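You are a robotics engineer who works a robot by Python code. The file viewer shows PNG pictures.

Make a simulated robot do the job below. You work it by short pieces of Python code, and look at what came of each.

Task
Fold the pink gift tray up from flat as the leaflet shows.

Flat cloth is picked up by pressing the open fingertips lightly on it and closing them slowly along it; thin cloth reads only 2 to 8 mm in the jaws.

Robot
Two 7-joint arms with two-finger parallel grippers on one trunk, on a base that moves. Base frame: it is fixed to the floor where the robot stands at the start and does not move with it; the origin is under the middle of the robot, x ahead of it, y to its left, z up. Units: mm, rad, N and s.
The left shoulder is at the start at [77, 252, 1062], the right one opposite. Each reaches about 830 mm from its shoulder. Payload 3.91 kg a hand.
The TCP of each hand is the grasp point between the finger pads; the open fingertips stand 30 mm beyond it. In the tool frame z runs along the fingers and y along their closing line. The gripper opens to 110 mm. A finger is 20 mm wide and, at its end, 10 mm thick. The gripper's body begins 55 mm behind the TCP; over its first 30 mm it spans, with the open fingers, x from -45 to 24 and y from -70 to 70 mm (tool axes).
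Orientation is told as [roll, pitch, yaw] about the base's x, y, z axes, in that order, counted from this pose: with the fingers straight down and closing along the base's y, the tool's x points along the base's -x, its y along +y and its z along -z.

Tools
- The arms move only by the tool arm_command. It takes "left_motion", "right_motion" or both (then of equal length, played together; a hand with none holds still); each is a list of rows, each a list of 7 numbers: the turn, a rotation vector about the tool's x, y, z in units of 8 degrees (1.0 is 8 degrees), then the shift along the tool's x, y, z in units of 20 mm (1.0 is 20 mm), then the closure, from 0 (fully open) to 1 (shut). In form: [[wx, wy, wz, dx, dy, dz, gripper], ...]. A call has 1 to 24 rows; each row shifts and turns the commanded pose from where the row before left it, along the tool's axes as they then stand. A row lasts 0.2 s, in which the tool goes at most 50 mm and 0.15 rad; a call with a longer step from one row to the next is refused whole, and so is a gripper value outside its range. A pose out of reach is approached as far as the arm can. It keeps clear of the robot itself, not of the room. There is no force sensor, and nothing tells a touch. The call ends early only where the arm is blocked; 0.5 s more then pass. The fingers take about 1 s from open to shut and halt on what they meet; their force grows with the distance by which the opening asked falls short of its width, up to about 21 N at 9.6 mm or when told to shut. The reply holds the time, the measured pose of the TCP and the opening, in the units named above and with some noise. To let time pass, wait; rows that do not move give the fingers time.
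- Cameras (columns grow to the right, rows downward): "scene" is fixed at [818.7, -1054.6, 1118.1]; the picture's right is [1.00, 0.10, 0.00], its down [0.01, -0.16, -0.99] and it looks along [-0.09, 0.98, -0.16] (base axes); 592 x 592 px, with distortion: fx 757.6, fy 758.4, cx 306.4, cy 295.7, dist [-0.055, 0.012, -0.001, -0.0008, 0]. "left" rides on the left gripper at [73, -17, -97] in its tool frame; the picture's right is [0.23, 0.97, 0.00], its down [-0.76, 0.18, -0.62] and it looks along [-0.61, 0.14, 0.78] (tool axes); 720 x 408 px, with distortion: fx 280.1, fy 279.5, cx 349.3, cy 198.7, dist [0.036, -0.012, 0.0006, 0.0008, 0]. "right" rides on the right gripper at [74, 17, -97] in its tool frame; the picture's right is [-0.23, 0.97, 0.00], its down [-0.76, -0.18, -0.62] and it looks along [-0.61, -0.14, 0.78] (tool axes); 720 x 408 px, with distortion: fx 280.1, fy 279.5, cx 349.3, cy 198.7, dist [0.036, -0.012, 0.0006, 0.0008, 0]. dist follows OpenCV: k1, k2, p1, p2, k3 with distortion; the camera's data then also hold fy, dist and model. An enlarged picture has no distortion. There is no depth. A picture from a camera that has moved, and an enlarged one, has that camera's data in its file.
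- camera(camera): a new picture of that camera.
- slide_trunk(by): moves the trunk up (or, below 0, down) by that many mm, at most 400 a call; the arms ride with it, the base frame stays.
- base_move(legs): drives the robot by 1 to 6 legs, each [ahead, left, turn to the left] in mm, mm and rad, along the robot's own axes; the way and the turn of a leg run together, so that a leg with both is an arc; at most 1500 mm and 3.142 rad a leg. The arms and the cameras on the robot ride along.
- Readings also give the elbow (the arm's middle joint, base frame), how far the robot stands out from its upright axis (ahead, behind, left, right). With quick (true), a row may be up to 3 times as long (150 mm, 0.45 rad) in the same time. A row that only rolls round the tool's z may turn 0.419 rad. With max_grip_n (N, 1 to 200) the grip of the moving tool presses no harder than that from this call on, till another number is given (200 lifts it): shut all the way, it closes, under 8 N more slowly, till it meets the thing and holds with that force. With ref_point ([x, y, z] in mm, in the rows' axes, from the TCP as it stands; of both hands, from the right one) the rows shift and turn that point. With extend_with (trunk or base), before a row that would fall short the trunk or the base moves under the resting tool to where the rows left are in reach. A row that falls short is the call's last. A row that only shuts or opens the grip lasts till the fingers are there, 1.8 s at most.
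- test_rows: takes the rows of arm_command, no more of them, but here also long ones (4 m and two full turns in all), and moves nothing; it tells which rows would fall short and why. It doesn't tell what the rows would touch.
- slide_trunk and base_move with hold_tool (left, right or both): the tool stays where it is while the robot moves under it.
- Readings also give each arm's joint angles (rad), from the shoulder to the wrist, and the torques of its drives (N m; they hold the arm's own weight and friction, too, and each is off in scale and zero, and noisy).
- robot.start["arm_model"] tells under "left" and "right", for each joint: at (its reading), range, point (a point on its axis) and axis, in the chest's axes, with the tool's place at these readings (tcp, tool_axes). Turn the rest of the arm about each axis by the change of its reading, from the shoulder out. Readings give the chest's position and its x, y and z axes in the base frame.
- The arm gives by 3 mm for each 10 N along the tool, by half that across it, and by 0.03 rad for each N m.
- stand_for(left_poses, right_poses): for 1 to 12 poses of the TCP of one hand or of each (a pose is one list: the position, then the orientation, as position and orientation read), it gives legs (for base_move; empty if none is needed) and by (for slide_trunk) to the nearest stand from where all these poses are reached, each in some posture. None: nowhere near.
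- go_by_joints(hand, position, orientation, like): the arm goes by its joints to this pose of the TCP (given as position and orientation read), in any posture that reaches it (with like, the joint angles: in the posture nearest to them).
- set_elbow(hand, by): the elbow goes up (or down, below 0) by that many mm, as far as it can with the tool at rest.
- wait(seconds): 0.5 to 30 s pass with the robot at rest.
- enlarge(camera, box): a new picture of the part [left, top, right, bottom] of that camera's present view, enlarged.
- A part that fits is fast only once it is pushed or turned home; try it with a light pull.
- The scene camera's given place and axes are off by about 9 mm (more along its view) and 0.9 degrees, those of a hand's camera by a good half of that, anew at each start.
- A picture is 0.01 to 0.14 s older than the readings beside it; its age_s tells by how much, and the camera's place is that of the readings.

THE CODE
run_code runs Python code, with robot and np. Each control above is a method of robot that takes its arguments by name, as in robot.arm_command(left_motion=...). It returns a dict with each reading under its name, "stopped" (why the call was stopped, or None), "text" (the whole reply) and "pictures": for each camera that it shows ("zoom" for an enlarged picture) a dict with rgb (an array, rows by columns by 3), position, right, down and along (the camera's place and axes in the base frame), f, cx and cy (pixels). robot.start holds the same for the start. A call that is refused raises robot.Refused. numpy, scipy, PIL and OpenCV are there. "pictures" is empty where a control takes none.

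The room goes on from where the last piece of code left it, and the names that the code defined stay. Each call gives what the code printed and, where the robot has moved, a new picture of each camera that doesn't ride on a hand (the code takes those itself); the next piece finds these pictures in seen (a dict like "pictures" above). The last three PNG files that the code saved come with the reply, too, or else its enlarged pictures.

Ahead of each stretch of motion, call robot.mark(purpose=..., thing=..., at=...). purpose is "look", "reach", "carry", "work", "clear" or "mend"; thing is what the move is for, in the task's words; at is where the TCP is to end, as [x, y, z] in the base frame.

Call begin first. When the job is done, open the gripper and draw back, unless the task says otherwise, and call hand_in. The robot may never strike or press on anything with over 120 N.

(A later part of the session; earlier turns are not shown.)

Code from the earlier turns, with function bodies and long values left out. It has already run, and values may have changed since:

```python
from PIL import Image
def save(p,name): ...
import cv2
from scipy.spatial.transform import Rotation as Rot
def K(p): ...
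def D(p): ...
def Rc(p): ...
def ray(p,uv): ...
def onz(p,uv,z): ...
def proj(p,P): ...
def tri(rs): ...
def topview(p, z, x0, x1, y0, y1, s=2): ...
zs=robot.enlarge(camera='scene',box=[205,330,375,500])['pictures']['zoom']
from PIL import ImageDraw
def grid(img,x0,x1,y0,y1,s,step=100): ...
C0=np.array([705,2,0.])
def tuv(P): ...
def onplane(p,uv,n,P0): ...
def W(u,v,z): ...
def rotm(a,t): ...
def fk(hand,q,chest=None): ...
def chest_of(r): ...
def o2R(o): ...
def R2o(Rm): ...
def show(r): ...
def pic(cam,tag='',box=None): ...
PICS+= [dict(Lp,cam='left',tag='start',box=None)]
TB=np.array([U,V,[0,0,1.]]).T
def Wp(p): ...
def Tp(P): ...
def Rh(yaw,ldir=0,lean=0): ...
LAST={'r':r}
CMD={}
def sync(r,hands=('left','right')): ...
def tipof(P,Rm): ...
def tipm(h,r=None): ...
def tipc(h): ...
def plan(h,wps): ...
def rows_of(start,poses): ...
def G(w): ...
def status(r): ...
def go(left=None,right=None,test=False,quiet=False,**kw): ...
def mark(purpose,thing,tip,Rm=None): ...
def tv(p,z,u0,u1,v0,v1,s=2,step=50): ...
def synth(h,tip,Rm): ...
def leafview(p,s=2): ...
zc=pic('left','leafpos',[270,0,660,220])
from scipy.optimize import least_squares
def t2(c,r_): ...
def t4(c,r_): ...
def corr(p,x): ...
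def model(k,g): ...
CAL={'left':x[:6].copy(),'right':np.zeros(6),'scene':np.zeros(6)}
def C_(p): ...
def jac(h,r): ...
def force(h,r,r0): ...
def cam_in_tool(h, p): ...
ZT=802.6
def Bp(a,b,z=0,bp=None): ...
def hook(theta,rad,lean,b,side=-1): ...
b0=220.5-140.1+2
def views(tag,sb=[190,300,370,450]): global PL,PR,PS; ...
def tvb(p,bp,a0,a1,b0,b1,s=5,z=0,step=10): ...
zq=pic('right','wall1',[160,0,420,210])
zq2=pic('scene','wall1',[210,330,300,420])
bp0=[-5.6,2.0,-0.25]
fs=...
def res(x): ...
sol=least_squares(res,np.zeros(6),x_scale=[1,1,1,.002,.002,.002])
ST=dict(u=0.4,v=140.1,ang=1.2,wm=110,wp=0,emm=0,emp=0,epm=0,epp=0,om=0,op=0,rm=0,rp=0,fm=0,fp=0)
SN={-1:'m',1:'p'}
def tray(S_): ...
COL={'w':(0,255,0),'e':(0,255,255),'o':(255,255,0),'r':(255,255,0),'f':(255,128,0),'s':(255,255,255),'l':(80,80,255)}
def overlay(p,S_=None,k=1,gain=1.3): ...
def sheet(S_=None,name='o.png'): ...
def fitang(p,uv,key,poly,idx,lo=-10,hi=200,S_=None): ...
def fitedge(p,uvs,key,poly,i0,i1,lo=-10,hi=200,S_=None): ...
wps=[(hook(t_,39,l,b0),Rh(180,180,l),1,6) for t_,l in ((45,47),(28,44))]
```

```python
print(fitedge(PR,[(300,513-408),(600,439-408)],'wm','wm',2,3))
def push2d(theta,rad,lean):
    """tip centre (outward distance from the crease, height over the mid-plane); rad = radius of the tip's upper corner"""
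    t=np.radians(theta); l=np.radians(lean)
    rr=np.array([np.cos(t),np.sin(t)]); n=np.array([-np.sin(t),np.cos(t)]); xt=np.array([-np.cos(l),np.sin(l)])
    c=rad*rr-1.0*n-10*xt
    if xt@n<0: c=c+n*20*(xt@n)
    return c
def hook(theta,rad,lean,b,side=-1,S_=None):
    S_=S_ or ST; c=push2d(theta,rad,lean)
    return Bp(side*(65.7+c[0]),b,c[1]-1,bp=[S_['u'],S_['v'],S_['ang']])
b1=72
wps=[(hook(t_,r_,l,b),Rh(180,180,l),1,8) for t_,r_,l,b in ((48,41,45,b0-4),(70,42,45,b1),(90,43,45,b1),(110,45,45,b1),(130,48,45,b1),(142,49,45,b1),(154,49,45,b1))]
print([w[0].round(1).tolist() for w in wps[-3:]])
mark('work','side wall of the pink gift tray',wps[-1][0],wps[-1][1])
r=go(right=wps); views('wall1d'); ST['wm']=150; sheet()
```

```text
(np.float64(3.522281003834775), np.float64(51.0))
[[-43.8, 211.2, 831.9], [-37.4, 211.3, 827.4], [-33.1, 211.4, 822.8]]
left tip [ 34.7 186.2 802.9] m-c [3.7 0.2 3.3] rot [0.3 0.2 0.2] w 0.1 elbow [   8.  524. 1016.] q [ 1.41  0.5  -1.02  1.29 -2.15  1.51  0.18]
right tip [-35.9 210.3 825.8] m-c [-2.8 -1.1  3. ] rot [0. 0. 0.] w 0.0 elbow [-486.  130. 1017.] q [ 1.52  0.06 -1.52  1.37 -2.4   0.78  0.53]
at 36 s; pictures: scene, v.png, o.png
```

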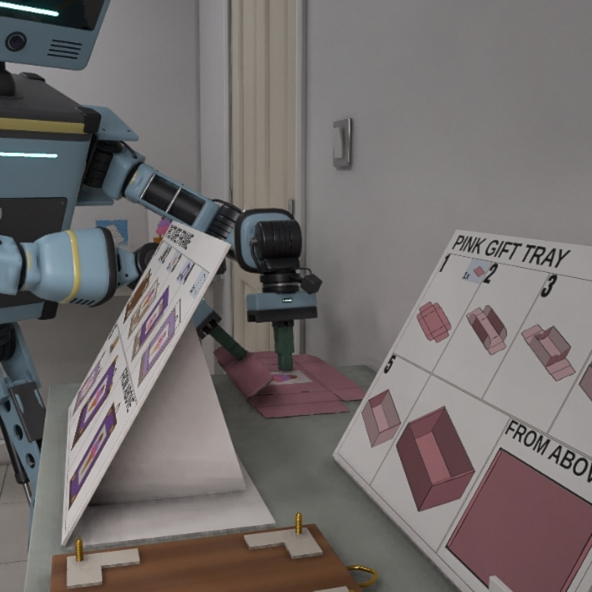

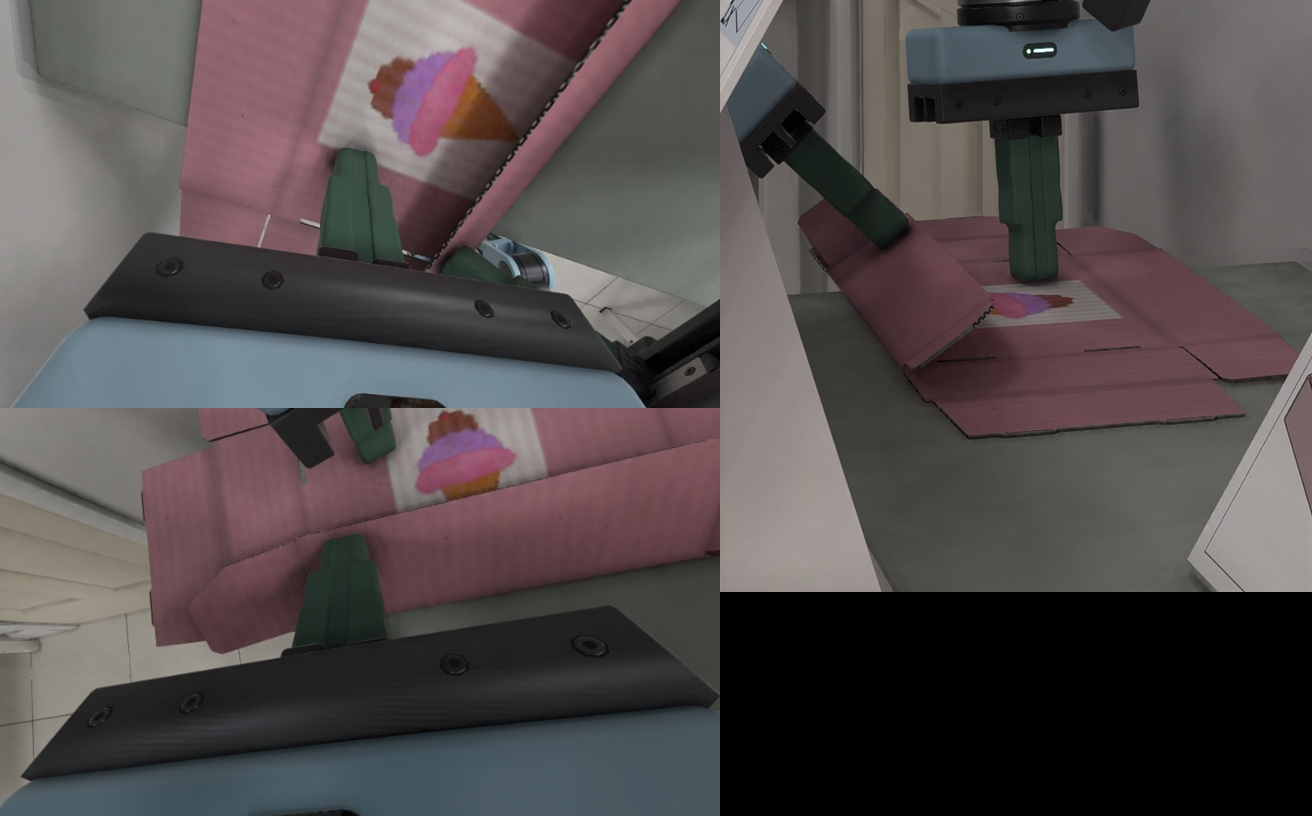

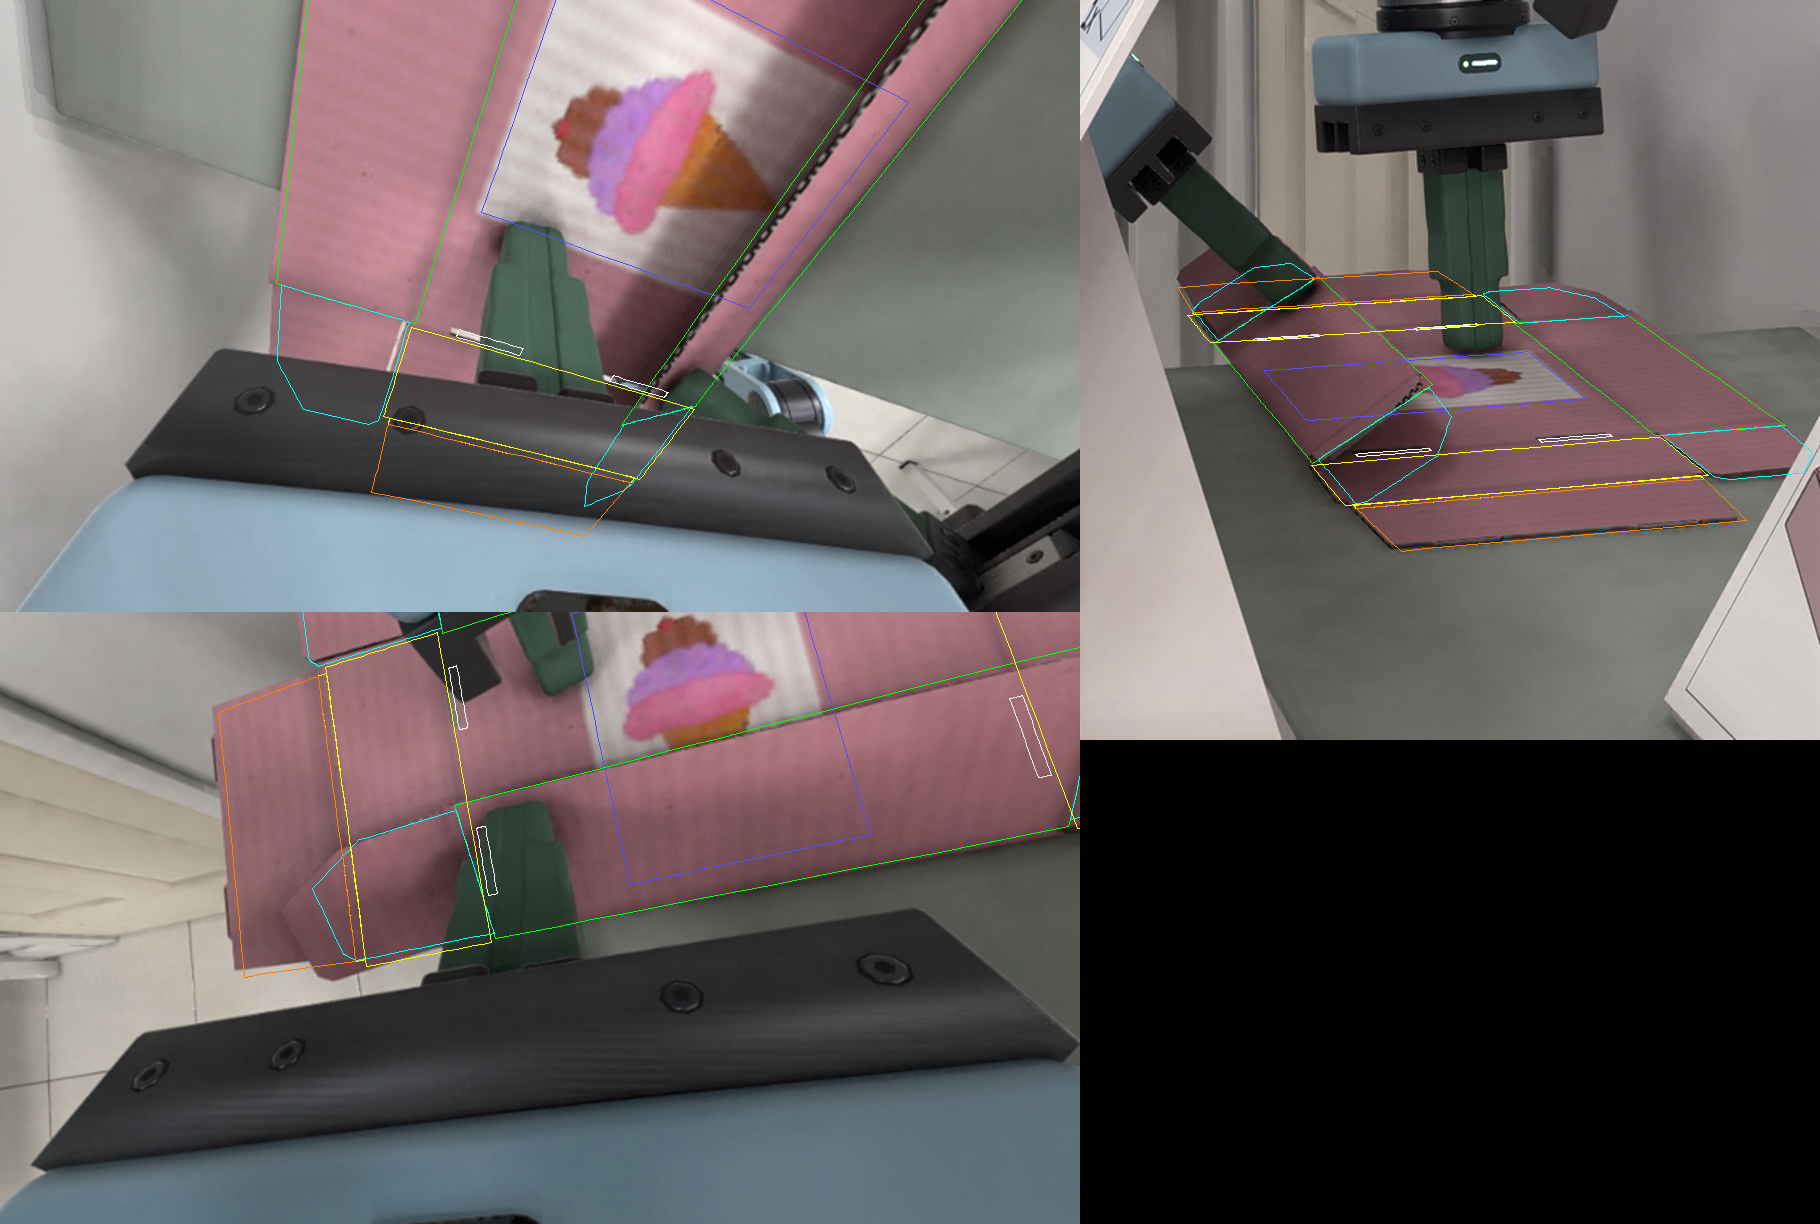

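```python
wps=[(hook(t_,r_,45,b1),None,1,8) for t_,r_ in ((135,49),(115,46),(95,44),(75,44),(62,46))]
mark('clear','side wall of the pink gift tray',wps[-1][0],CMD['right'][1])
r=go(right=wps); views('wall1e'); ST['wm']=85; ST['u']=1.2; ST['v']=141; sheet()
```

```text
left tip [ 34.6 186.4 802.9] m-c [3.6 0.4 3.3] rot [ 0.  -0.1  0.3] w 0.1 elbow [   8.  524. 1016.] q [ 1.41  0.5  -1.02  1.3  -2.14  1.51  0.18]
right tip [-96.7 209.1 834. ] m-c [-0.3 -1.  -0.7] rot [-0.1  0.2  0.1] w 0.0 elbow [-539.  101. 1008.] q [ 1.48  0.24 -1.5   1.66 -2.48  0.87  0.61]
at 39 s; pictures: scene, v.png, o.png
```

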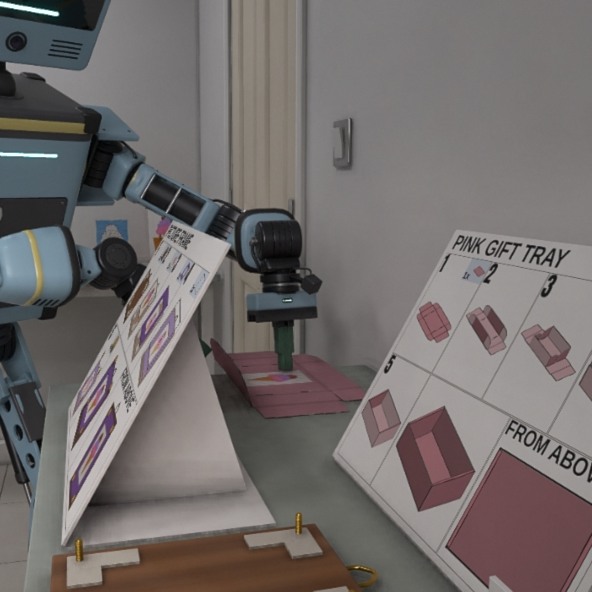

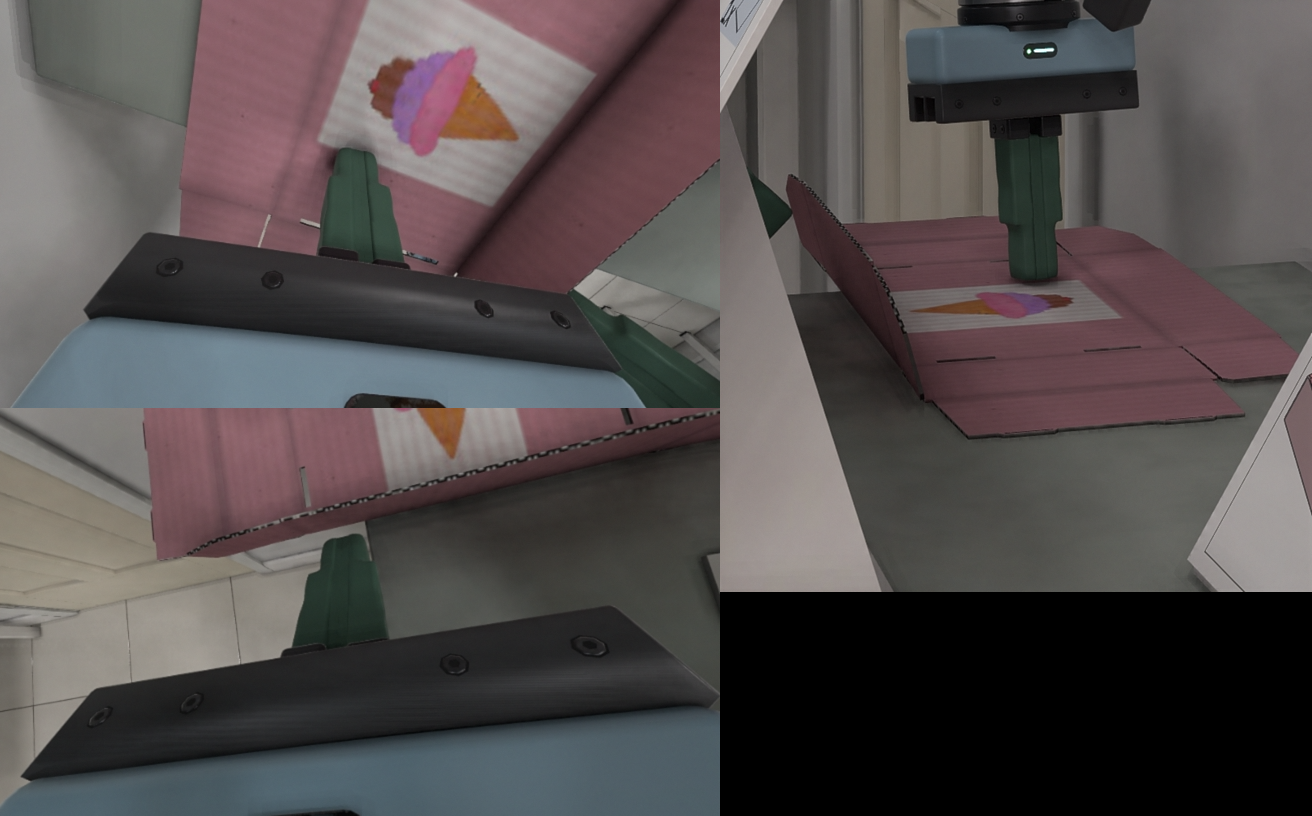

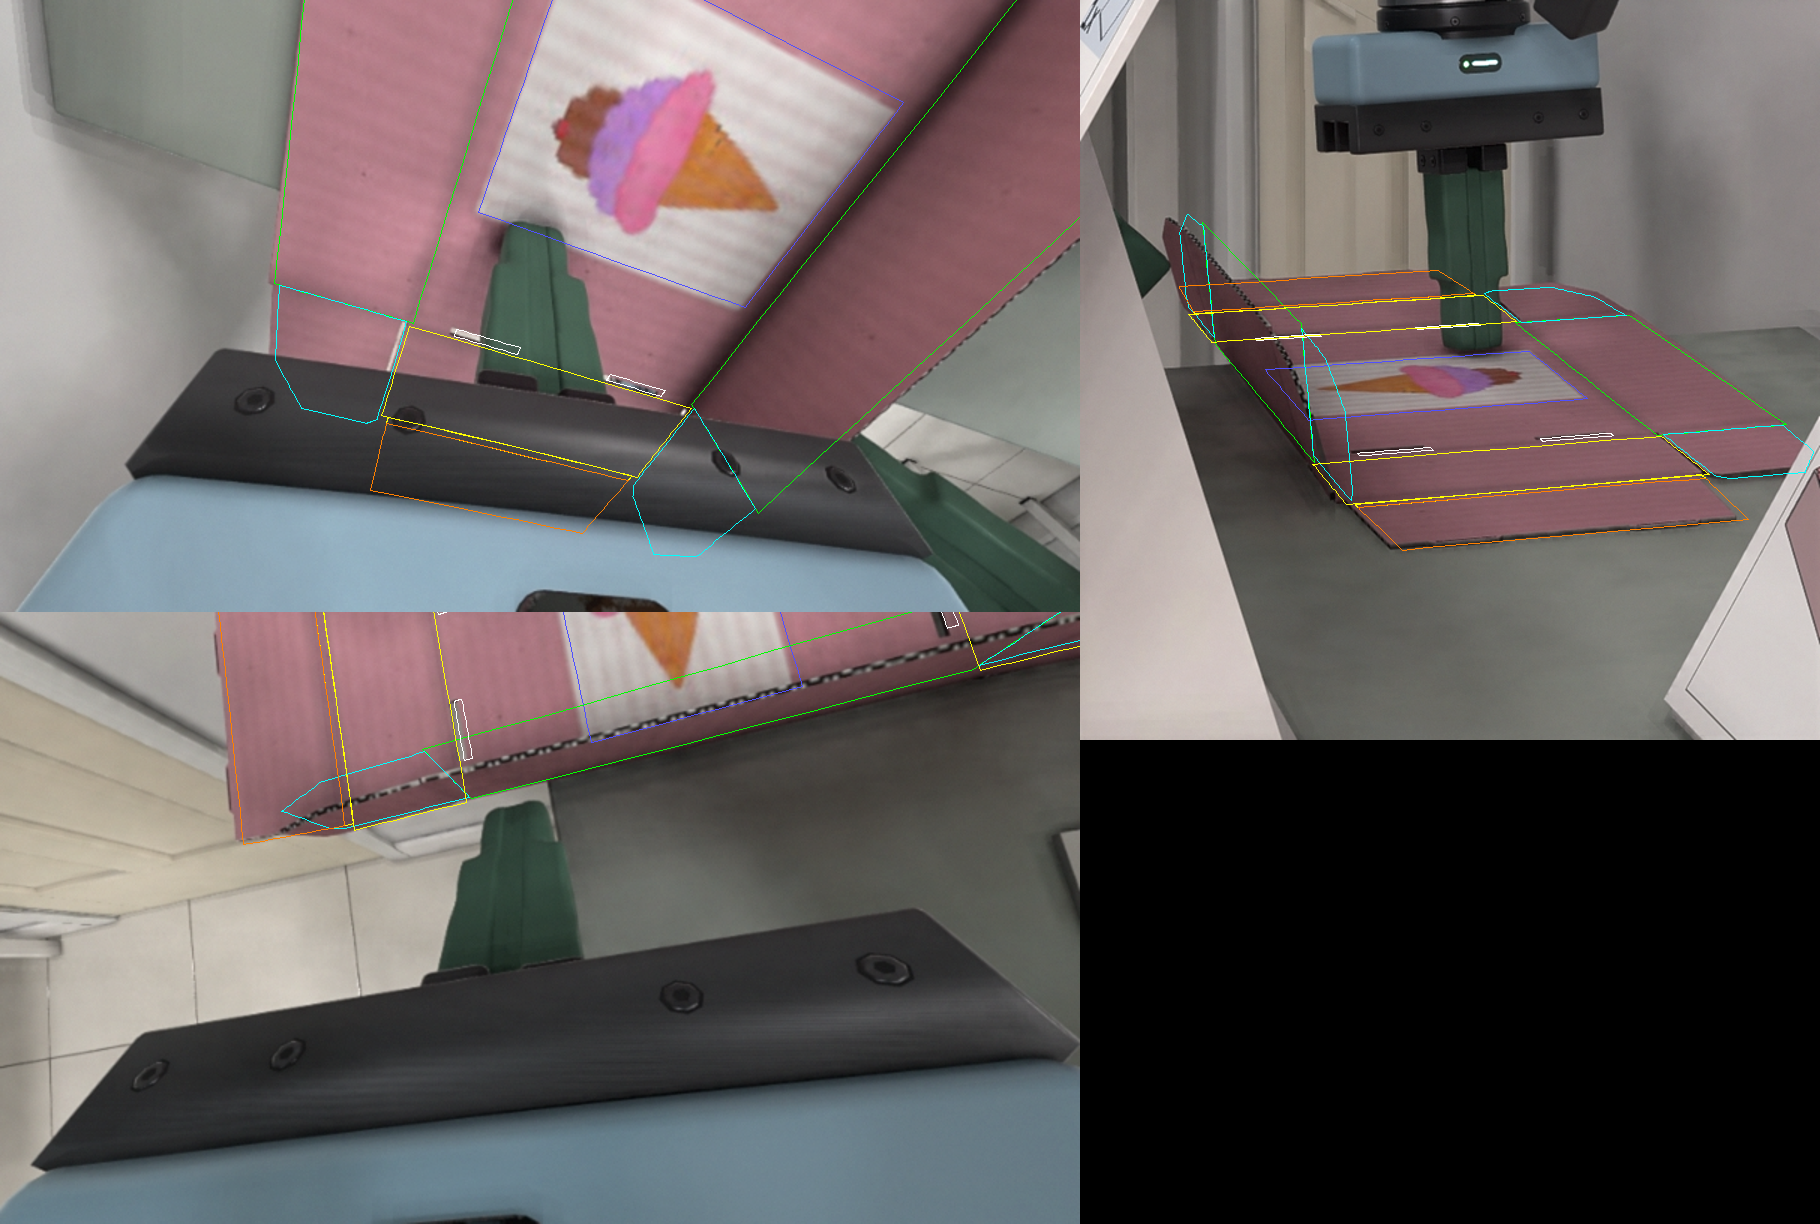

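```python
def getp(cam,tag,zoom=False):
    return [p for p in PICS if p['cam']==cam and p['tag']==tag and (p['box'] is not None)==zoom][-1]
sd_=getp('scene','wall1d',True); rd_=getp('right','wall1d'); sb_=getp('scene','wall1c',True)
Wd=Image.new('RGB',(1500,1300))
S2=dict(ST,wm=147,emm=-25,emp=-18)
Wd.paste(overlay(sd_,S2,2.5).crop((100,400,850,1050)),(0,0)); Wd.paste(overlay(rd_,S2,2.5).crop((300,50,1050,700)),(750,0))
S2=dict(ST,wm=76,emm=-8,emp=-5)
Wd.paste(overlay(PS,S2,2.5).crop((100,400,850,1050)),(0,650)); Wd.paste(overlay(PR,S2,2.5).crop((300,0,1050,650)),(750,650))
Wd.save('a.png')
z=pic('scene','wall1e',[220,355,290,425]); save(z,'b.png')
```

```text
at 39 s; pictures: a.png, b.png
```

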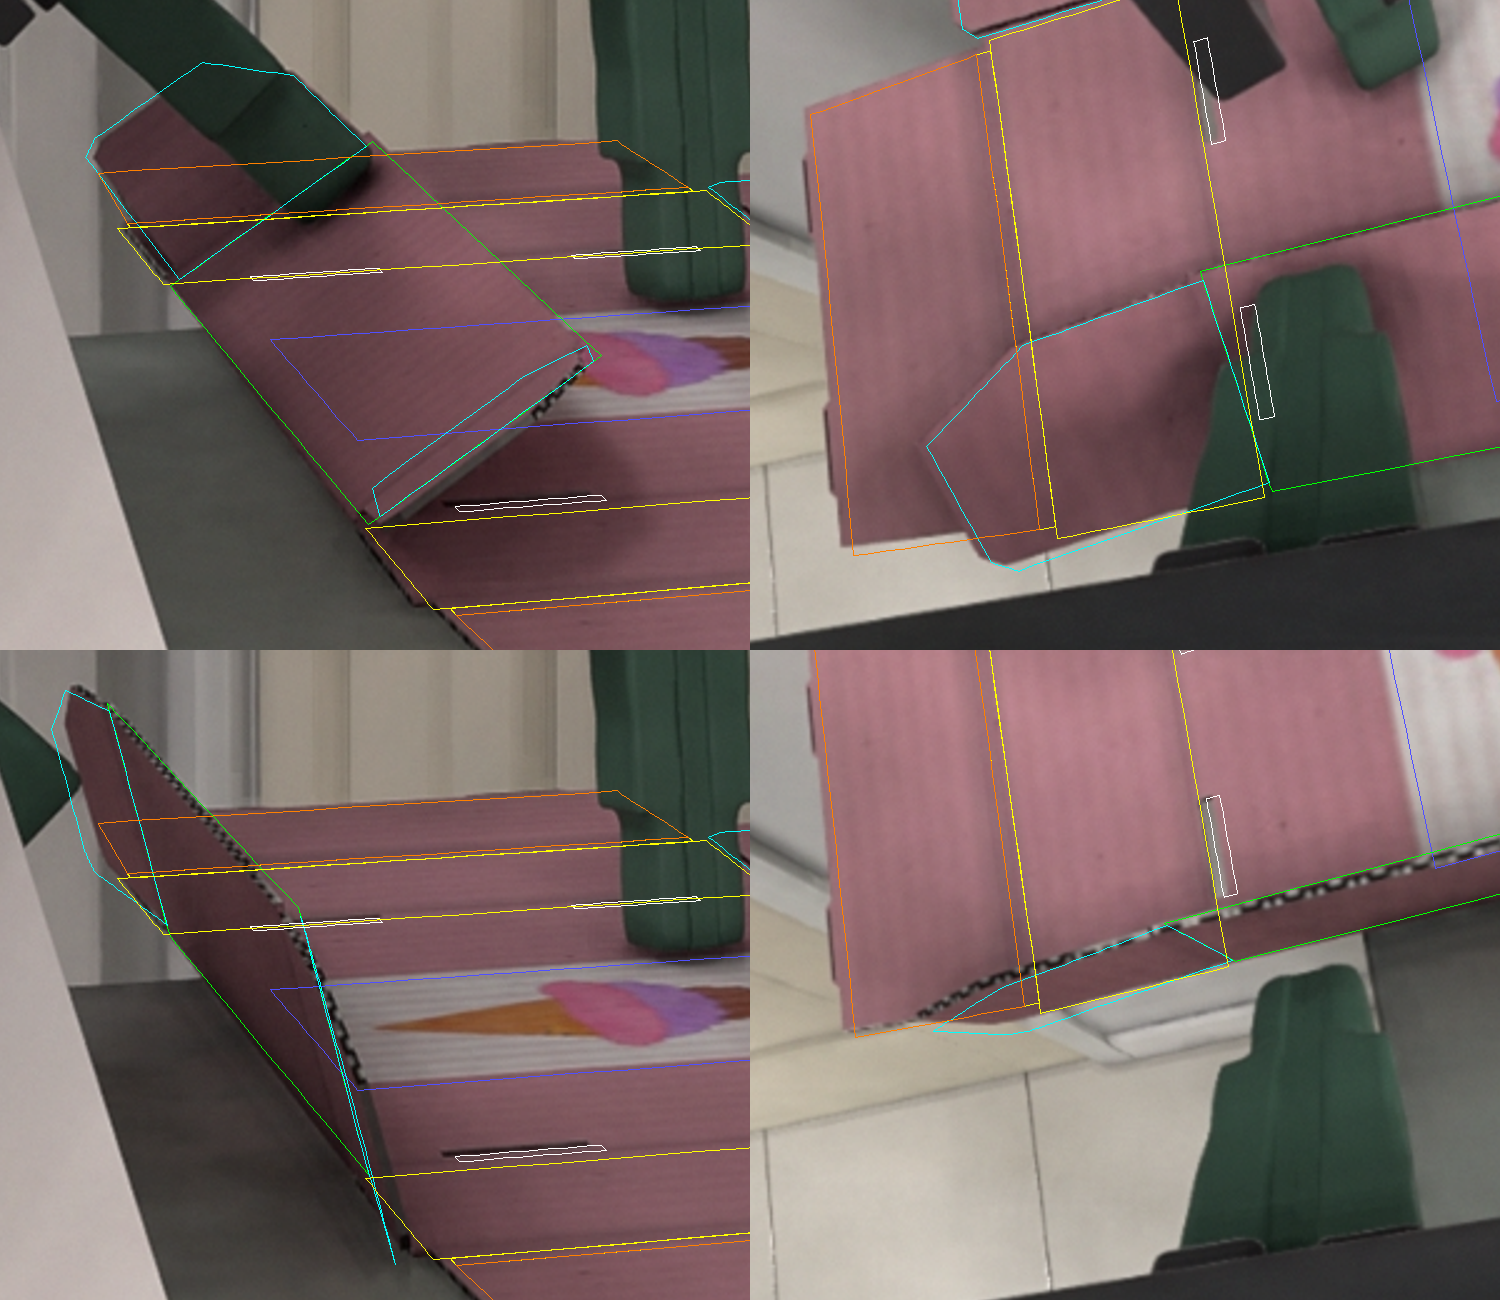

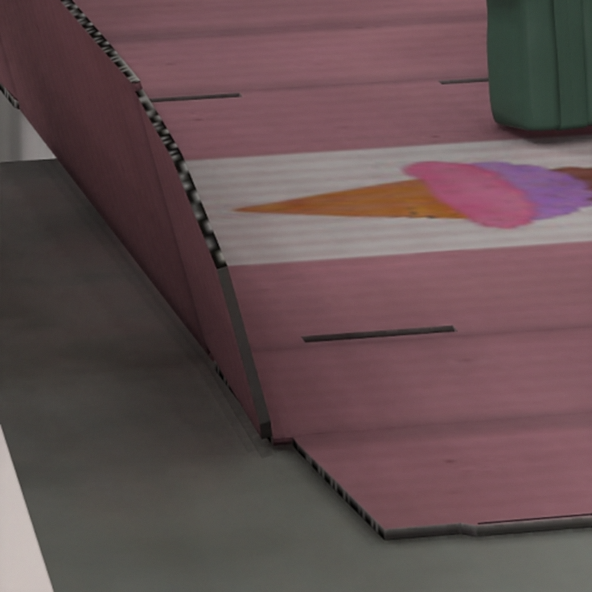

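```python
ST.update(u=0.8,v=141,wm=76,emm=-3,emp=-3)
b1=42
wps=[(hook(68,45,45,b1),None,1,15)]+[(hook(t_,r_,45,b1),None,1,9) for t_,r_ in ((90,43),(110,45),(130,48),(145,49),(157,48))]+[(hook(168,46,45,b1),None,1,4)]
mark('work','side wall of the pink gift tray',wps[-1][0],CMD['right'][1])
rA=LAST['r']
r=go(right=wps); print(force('right',r,rA)); views('wall1f'); sheet(dict(ST,wm=162,emm=-35,emp=-35))
```

```text
left tip [ 34.8 186.5 802.9] m-c [3.8 0.5 3.3] rot [0.4 0.2 0.1] w 0.1 elbow [   8.  524. 1016.] q [ 1.41  0.5  -1.02  1.3  -2.15  1.51  0.18]
right tip [-33.5 182.2 823. ] m-c [-3.2 -0.1  7.3] rot [-0.   0.3 -0. ] w 0.0 elbow [-486.  121. 1020.] q [ 1.53  0.08 -1.51  1.3  -2.32  0.73  0.43]
[ 17.8  -0.8 -16.3]
at 44 s; pictures: scene, v.png, o.png
```

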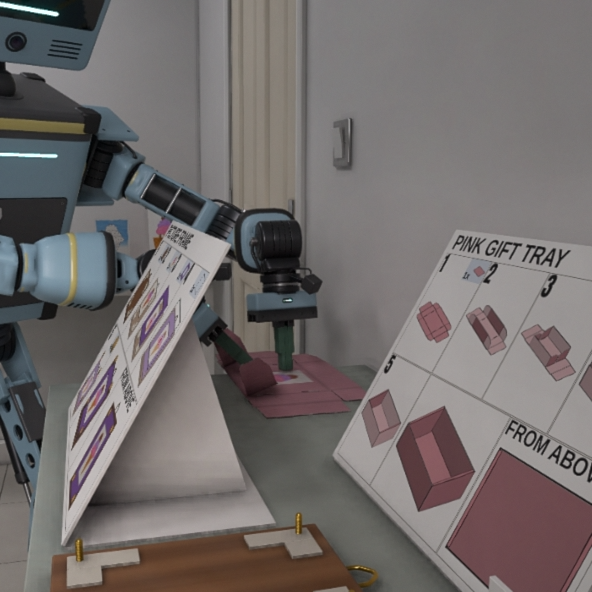

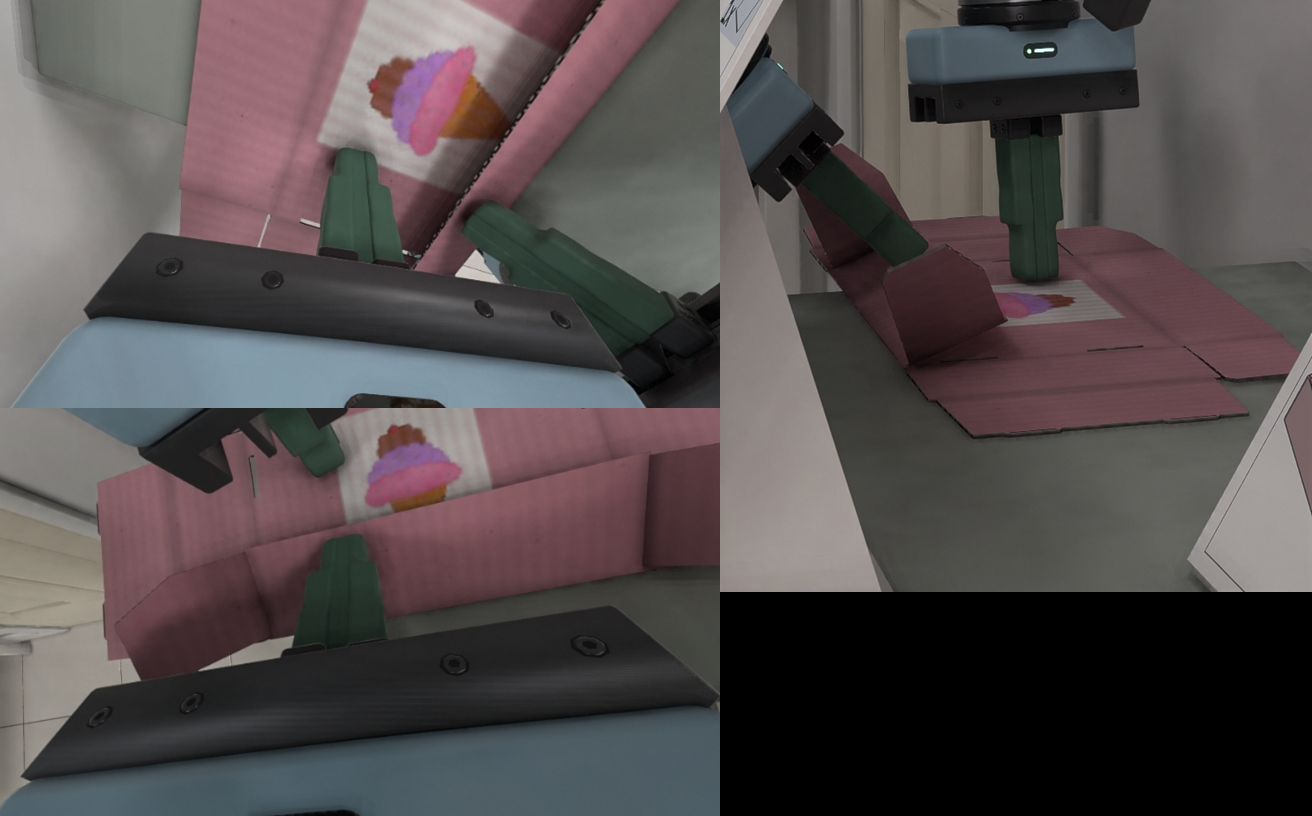

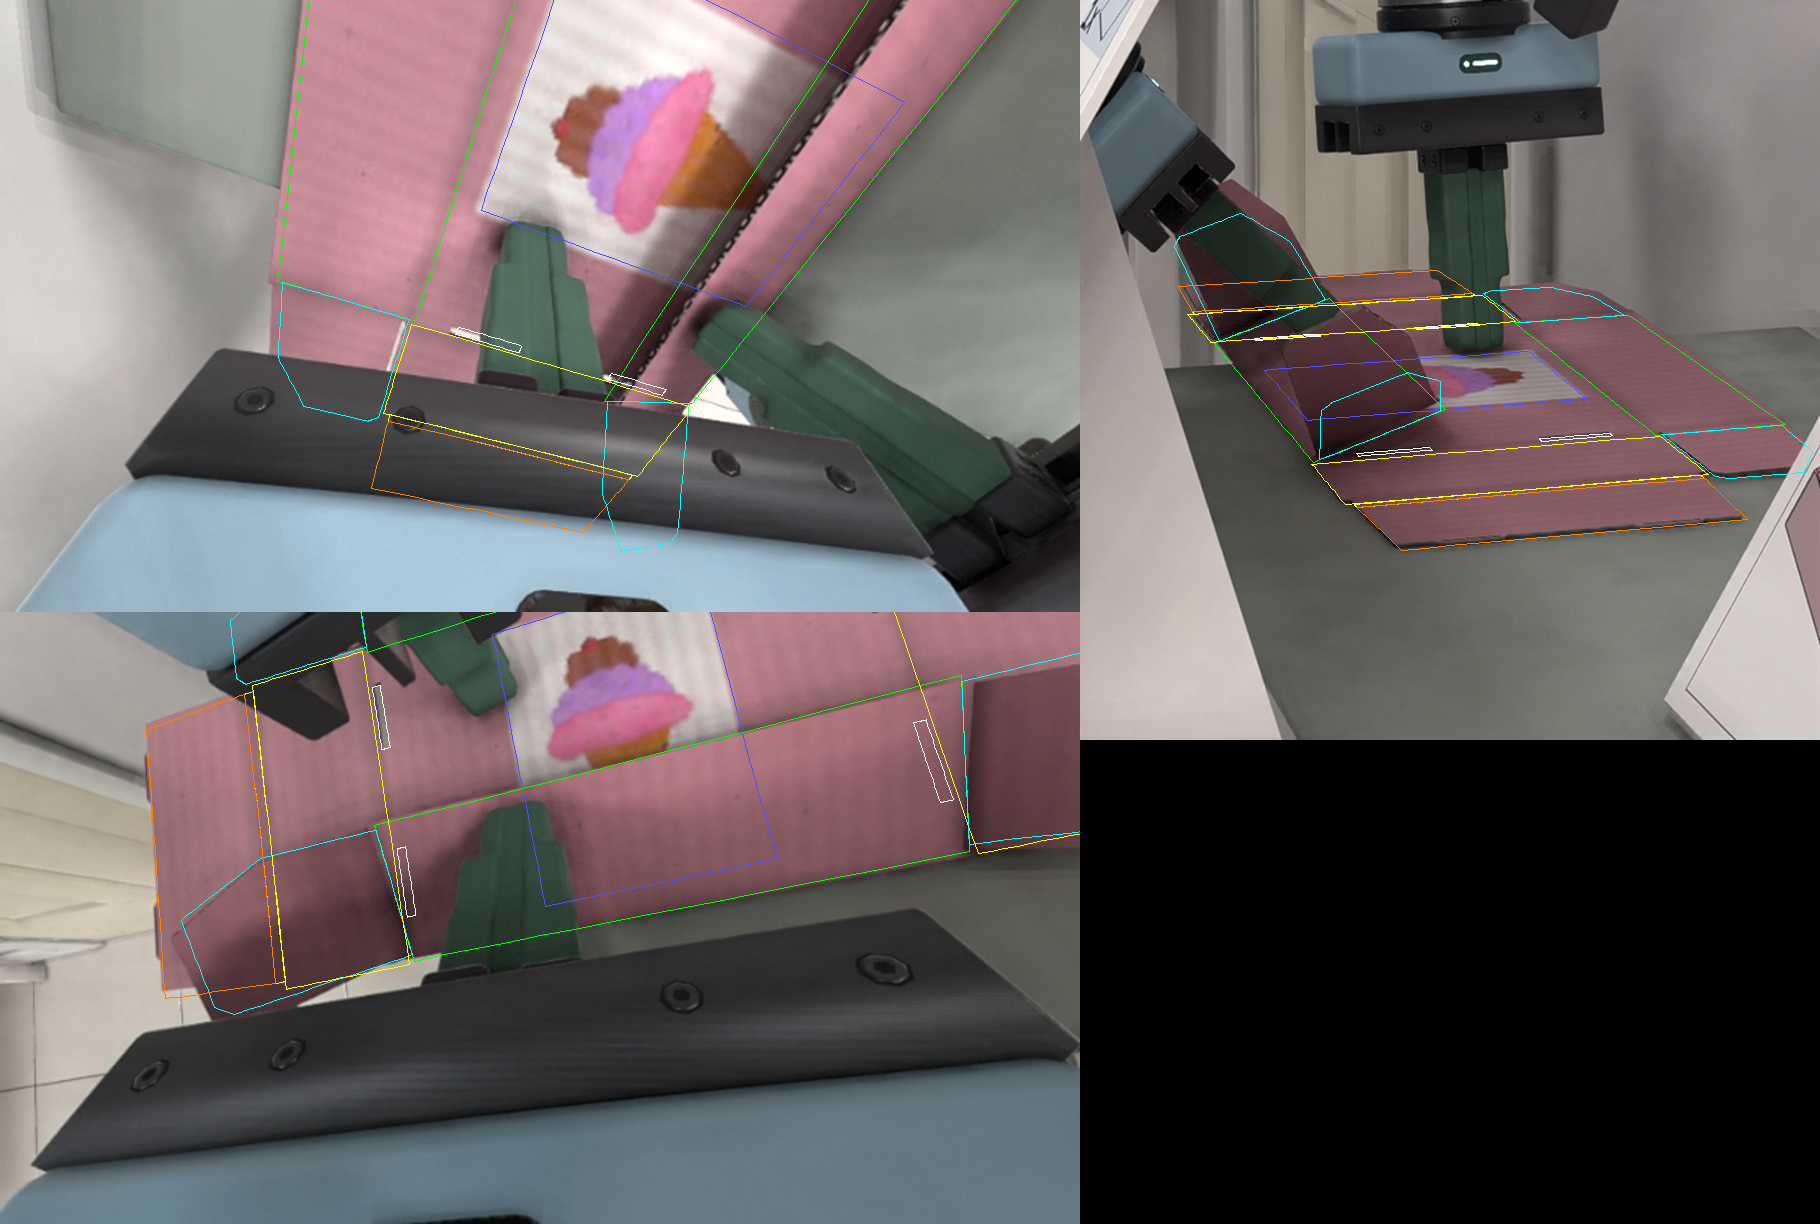

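```python
wps=[(hook(t_,r_,45,b1),None,1,8) for t_,r_ in ((150,49),(135,49),(115,46),(95,44),(75,44),(62,46))]
mark('clear','side wall of the pink gift tray',wps[-1][0],CMD['right'][1])
r=go(right=wps); views('wall1g'); ST['wm']=82; sheet(dict(ST,emm=-25,emp=-20))
```

```text
left tip [ 34.9 186.7 802.9] m-c [3.9 0.7 3.3] rot [ 0.2 -0.1  0.1] w 0.1 elbow [   5.  527. 1011.] q [ 1.41  0.5  -1.02  1.3  -2.14  1.51  0.18]
right tip [-95.3 179.8 834.4] m-c [-0.  -1.2 -0.3] rot [-0.1  0.2  0.1] w 0.0 elbow [-544.   90. 1016.] q [ 1.52  0.27 -1.51  1.61 -2.4   0.81  0.55]
at 47 s; pictures: scene, v.png, o.png
```

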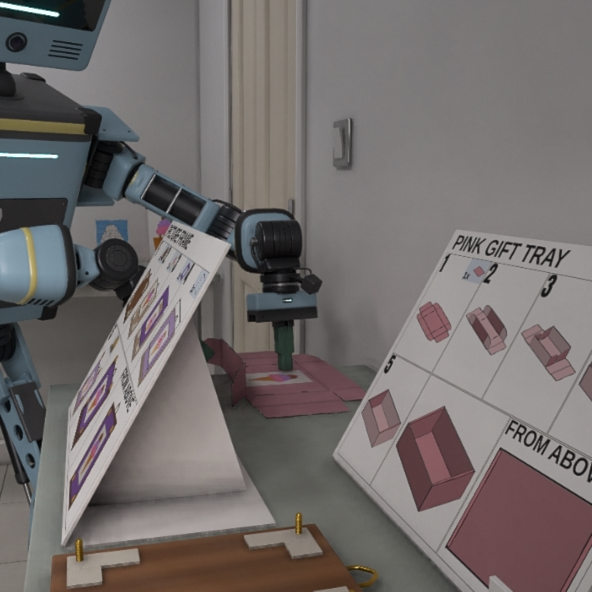

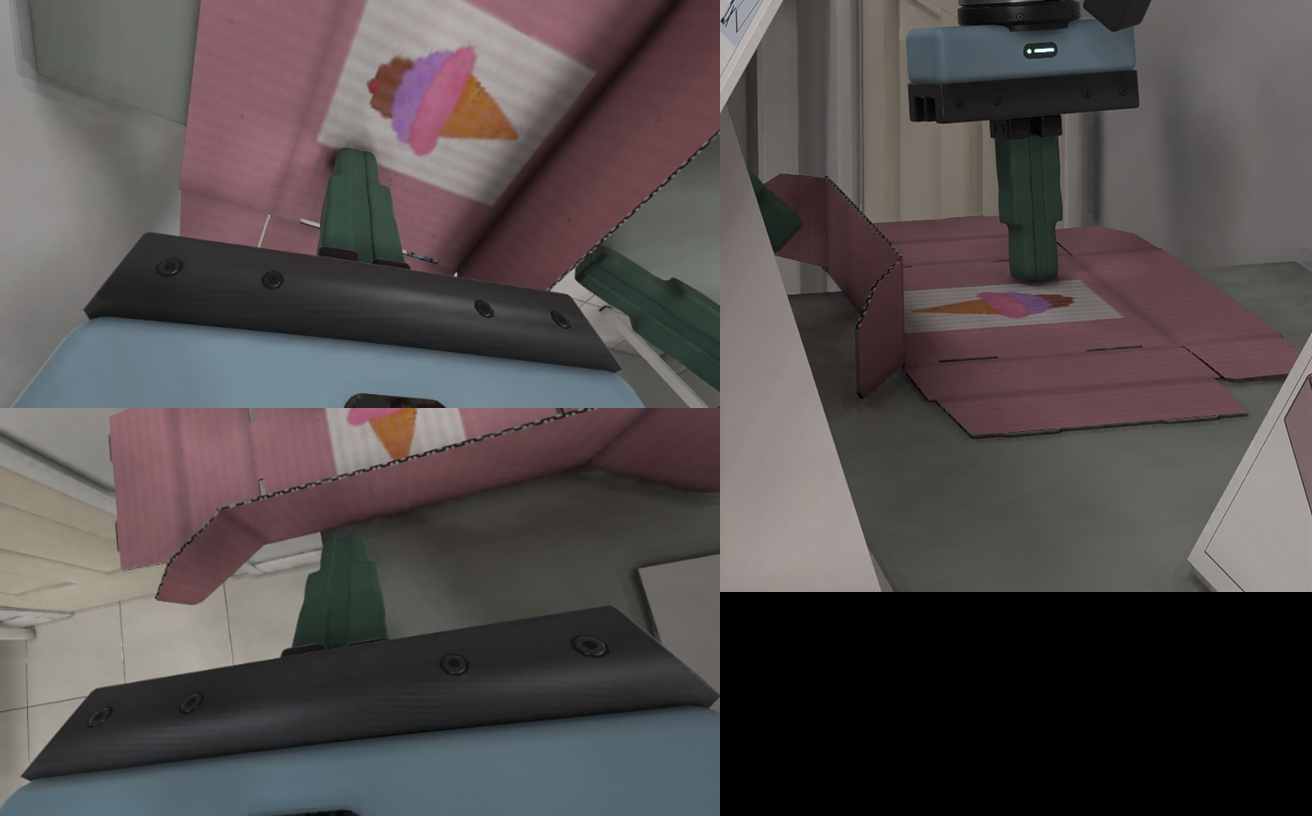

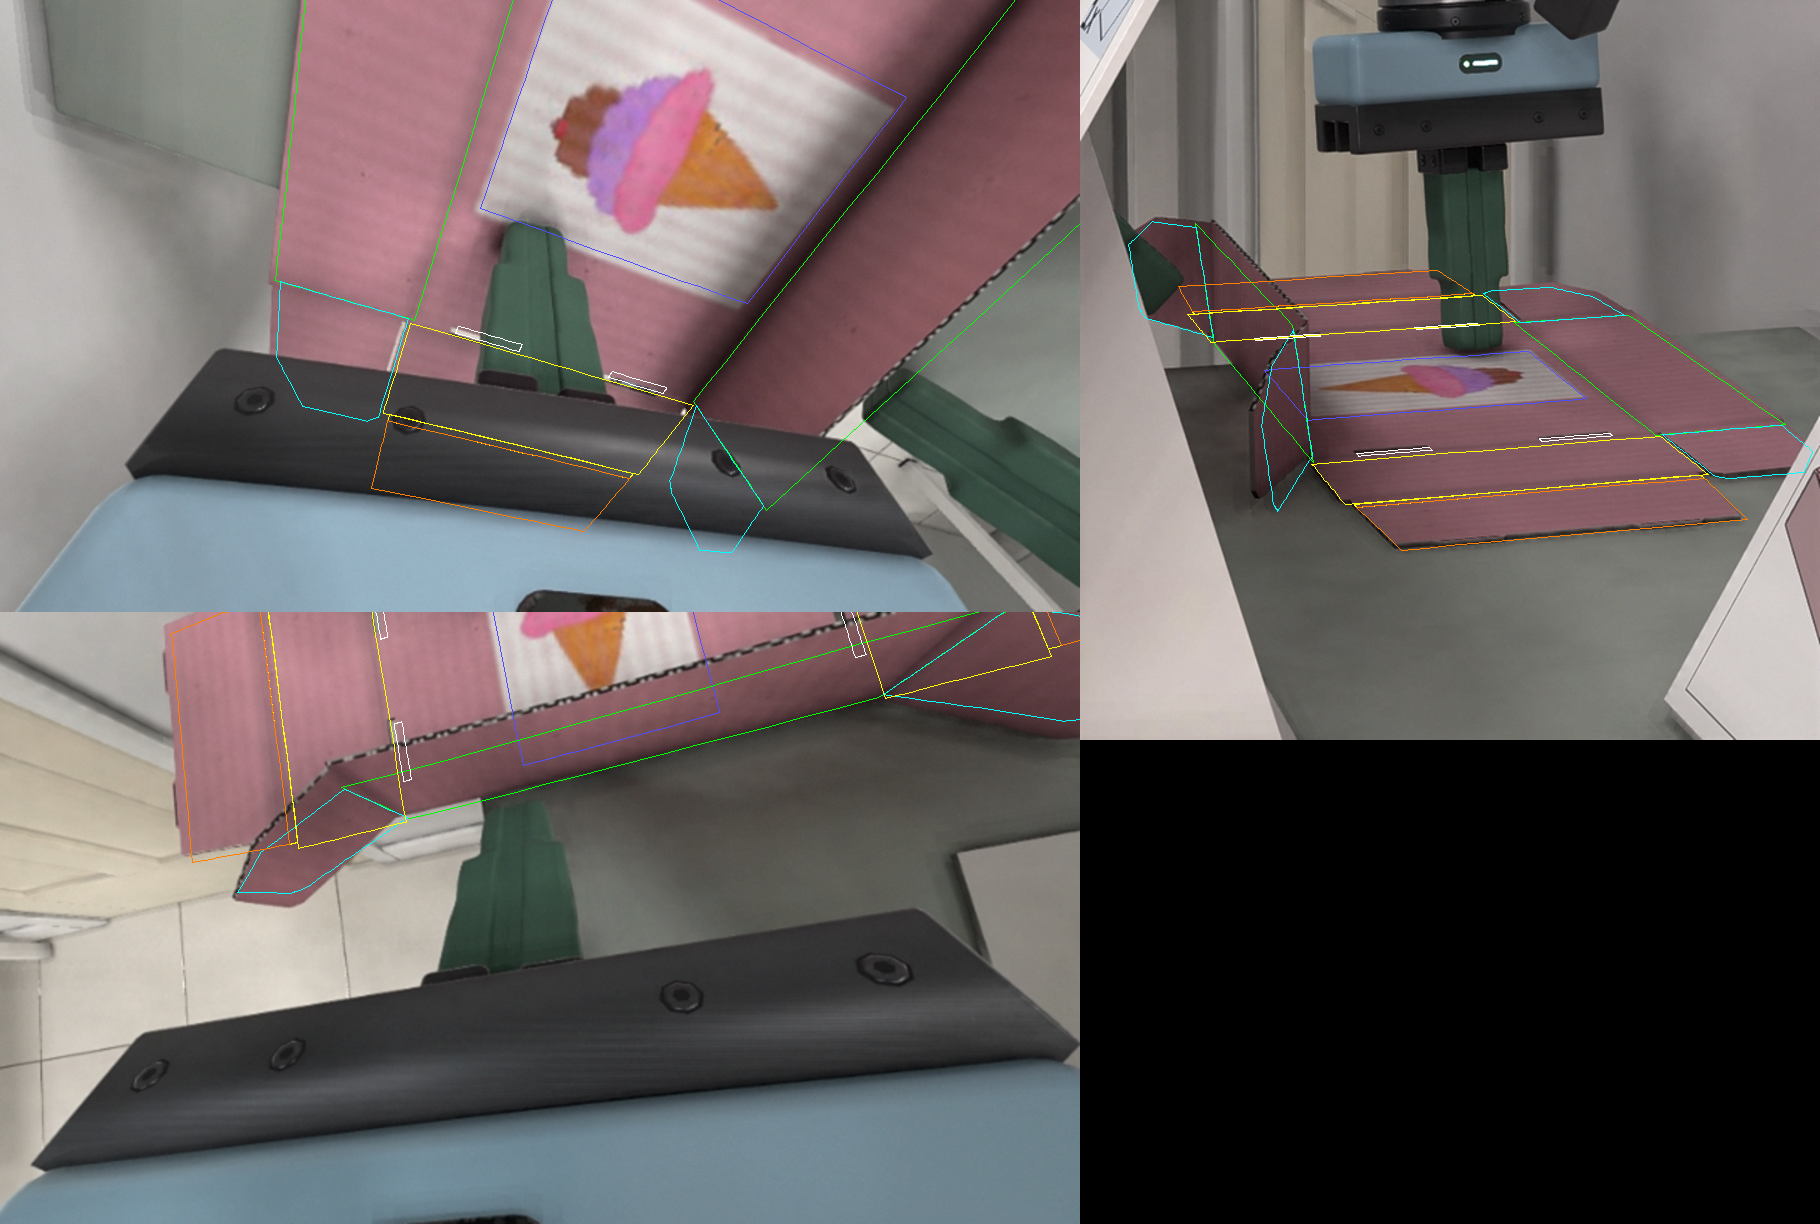

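```python
sf=getp('scene','wall1f',True); rf=getp('right','wall1f'); lf=getp('left','wall1f')
print('wall max',fitedge(lf,[(560,57),(450,212)],'wm','wm',2,3,100,180),fitedge(rf,[(300,537-408),(600,466-408)],'wm','wm',2,3,100,180))
print('ears max',fitang(sf,(946-720,246),'emm','emm',3,-100,10,dict(ST,wm=156)),fitang(rf,(116,623-408),'emp','emp',3,-100,10,dict(ST,wm=156)))
print('wall now',fitedge(PL,[(700,153),(570,272)],'wm','wm',2,3,40,120),fitedge(PR,[(300,485-408),(550,419-408)],'wm','wm',2,3,40,120))
print('ears now',fitang(PS,(858-720,326),'emm','emm',3,-100,10,dict(ST,wm=89)),fitang(PR,(157,599-408),'emp','emp',3,-100,10,dict(ST,wm=89)))
ST.update(wm=89,emm=-33,emp=-28,u=1.0,v=141.3,ang=1.6)
def Tb(a,b,z=0,S_=None):
    S_=S_ or ST; return Bp(a,b,z,bp=[S_['u'],S_['v'],S_['ang']])
# carry path of the tray
def carry_states(n=14):
    out=[]
    for s in np.linspace(0,1,n+1)[1:]:
        su=s**1.25; sv=np.sin(min(1,s*2.2)*np.pi/2)
        out.append(dict(ST,u=ST['u']+(-190-ST['u'])*su,v=ST['v']+(161-ST['v'])*sv,ang=ST['ang']+(90-ST['ang'])*s))
    return out
im=Image.new('RGB',(900,1300),'white'); d=ImageDraw.Draw(im)
f=lambda p:((400-p[1])*2,(220-p[0])*2)
d.polygon([f(p) for p in [(-354,199),(186,199),(186,-50),(-354,-50)]],outline='black'); d.polygon([f(p) for p in [(-124,38),(-318,38),(-318,-50),(-124,-50)]],outline='red')
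for i,S2 in enumerate(carry_states()):
    if i%2==1:
        for k,pg in tray(S2).items():
            if k[0] not in 'sl': d.polygon([f(p) for p in pg],outline=(20*i%255,0,255-15*i))
im.save('a.png')
bg=55
wl=[(Tb(28,46,60),None,0.6,25),(Tb(-65.7,bg,72),Rh(ST['ang']+90),G(45),25),(Tb(-65.7,bg,22),None,G(30),15)]
wl+=[(Tb(-65.7,bg,22,S2),Rh(S2['ang']+90),1,20) for S2 in carry_states()]
wr=[((-200,200,890),None,1,35),((-400,200,930),Rh(180,180,30),1,35)]
go(left=wl,right=wr,test=True)
```

```text
wall max (np.float64(1.479134855384865), np.float64(155.0)) (np.float64(2.5486684161463242), np.float64(139.0))
ears max (np.float64(2.60980021258741), np.float64(-60.0)) (np.float64(0.37694323519120526), np.float64(-35.0))
wall now (np.float64(1.396779698511599), np.float64(89.0)) (np.float64(3.1860285724670763), np.float64(90.0))
ears now (np.float64(4.378082635449751), np.float64(-31.5)) (np.float64(2.6586296880754614), np.float64(-27.0))
25 rows: right hand would fall short: row 9, 10, 11, 12, 13, 14, 15, 16, 17, 18, 19, 20, 21, 22, 23, 24 (row 9: joint 4 at its end (1 is at the shoulder); short by 6.0 mm and 0.0 rad; the last pose is in reach with the trunk moved by 50.0 mm; with extend_with the robot looks for a place from which the rows are in reach)
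at 47 s; pictures: scene, a.png
```

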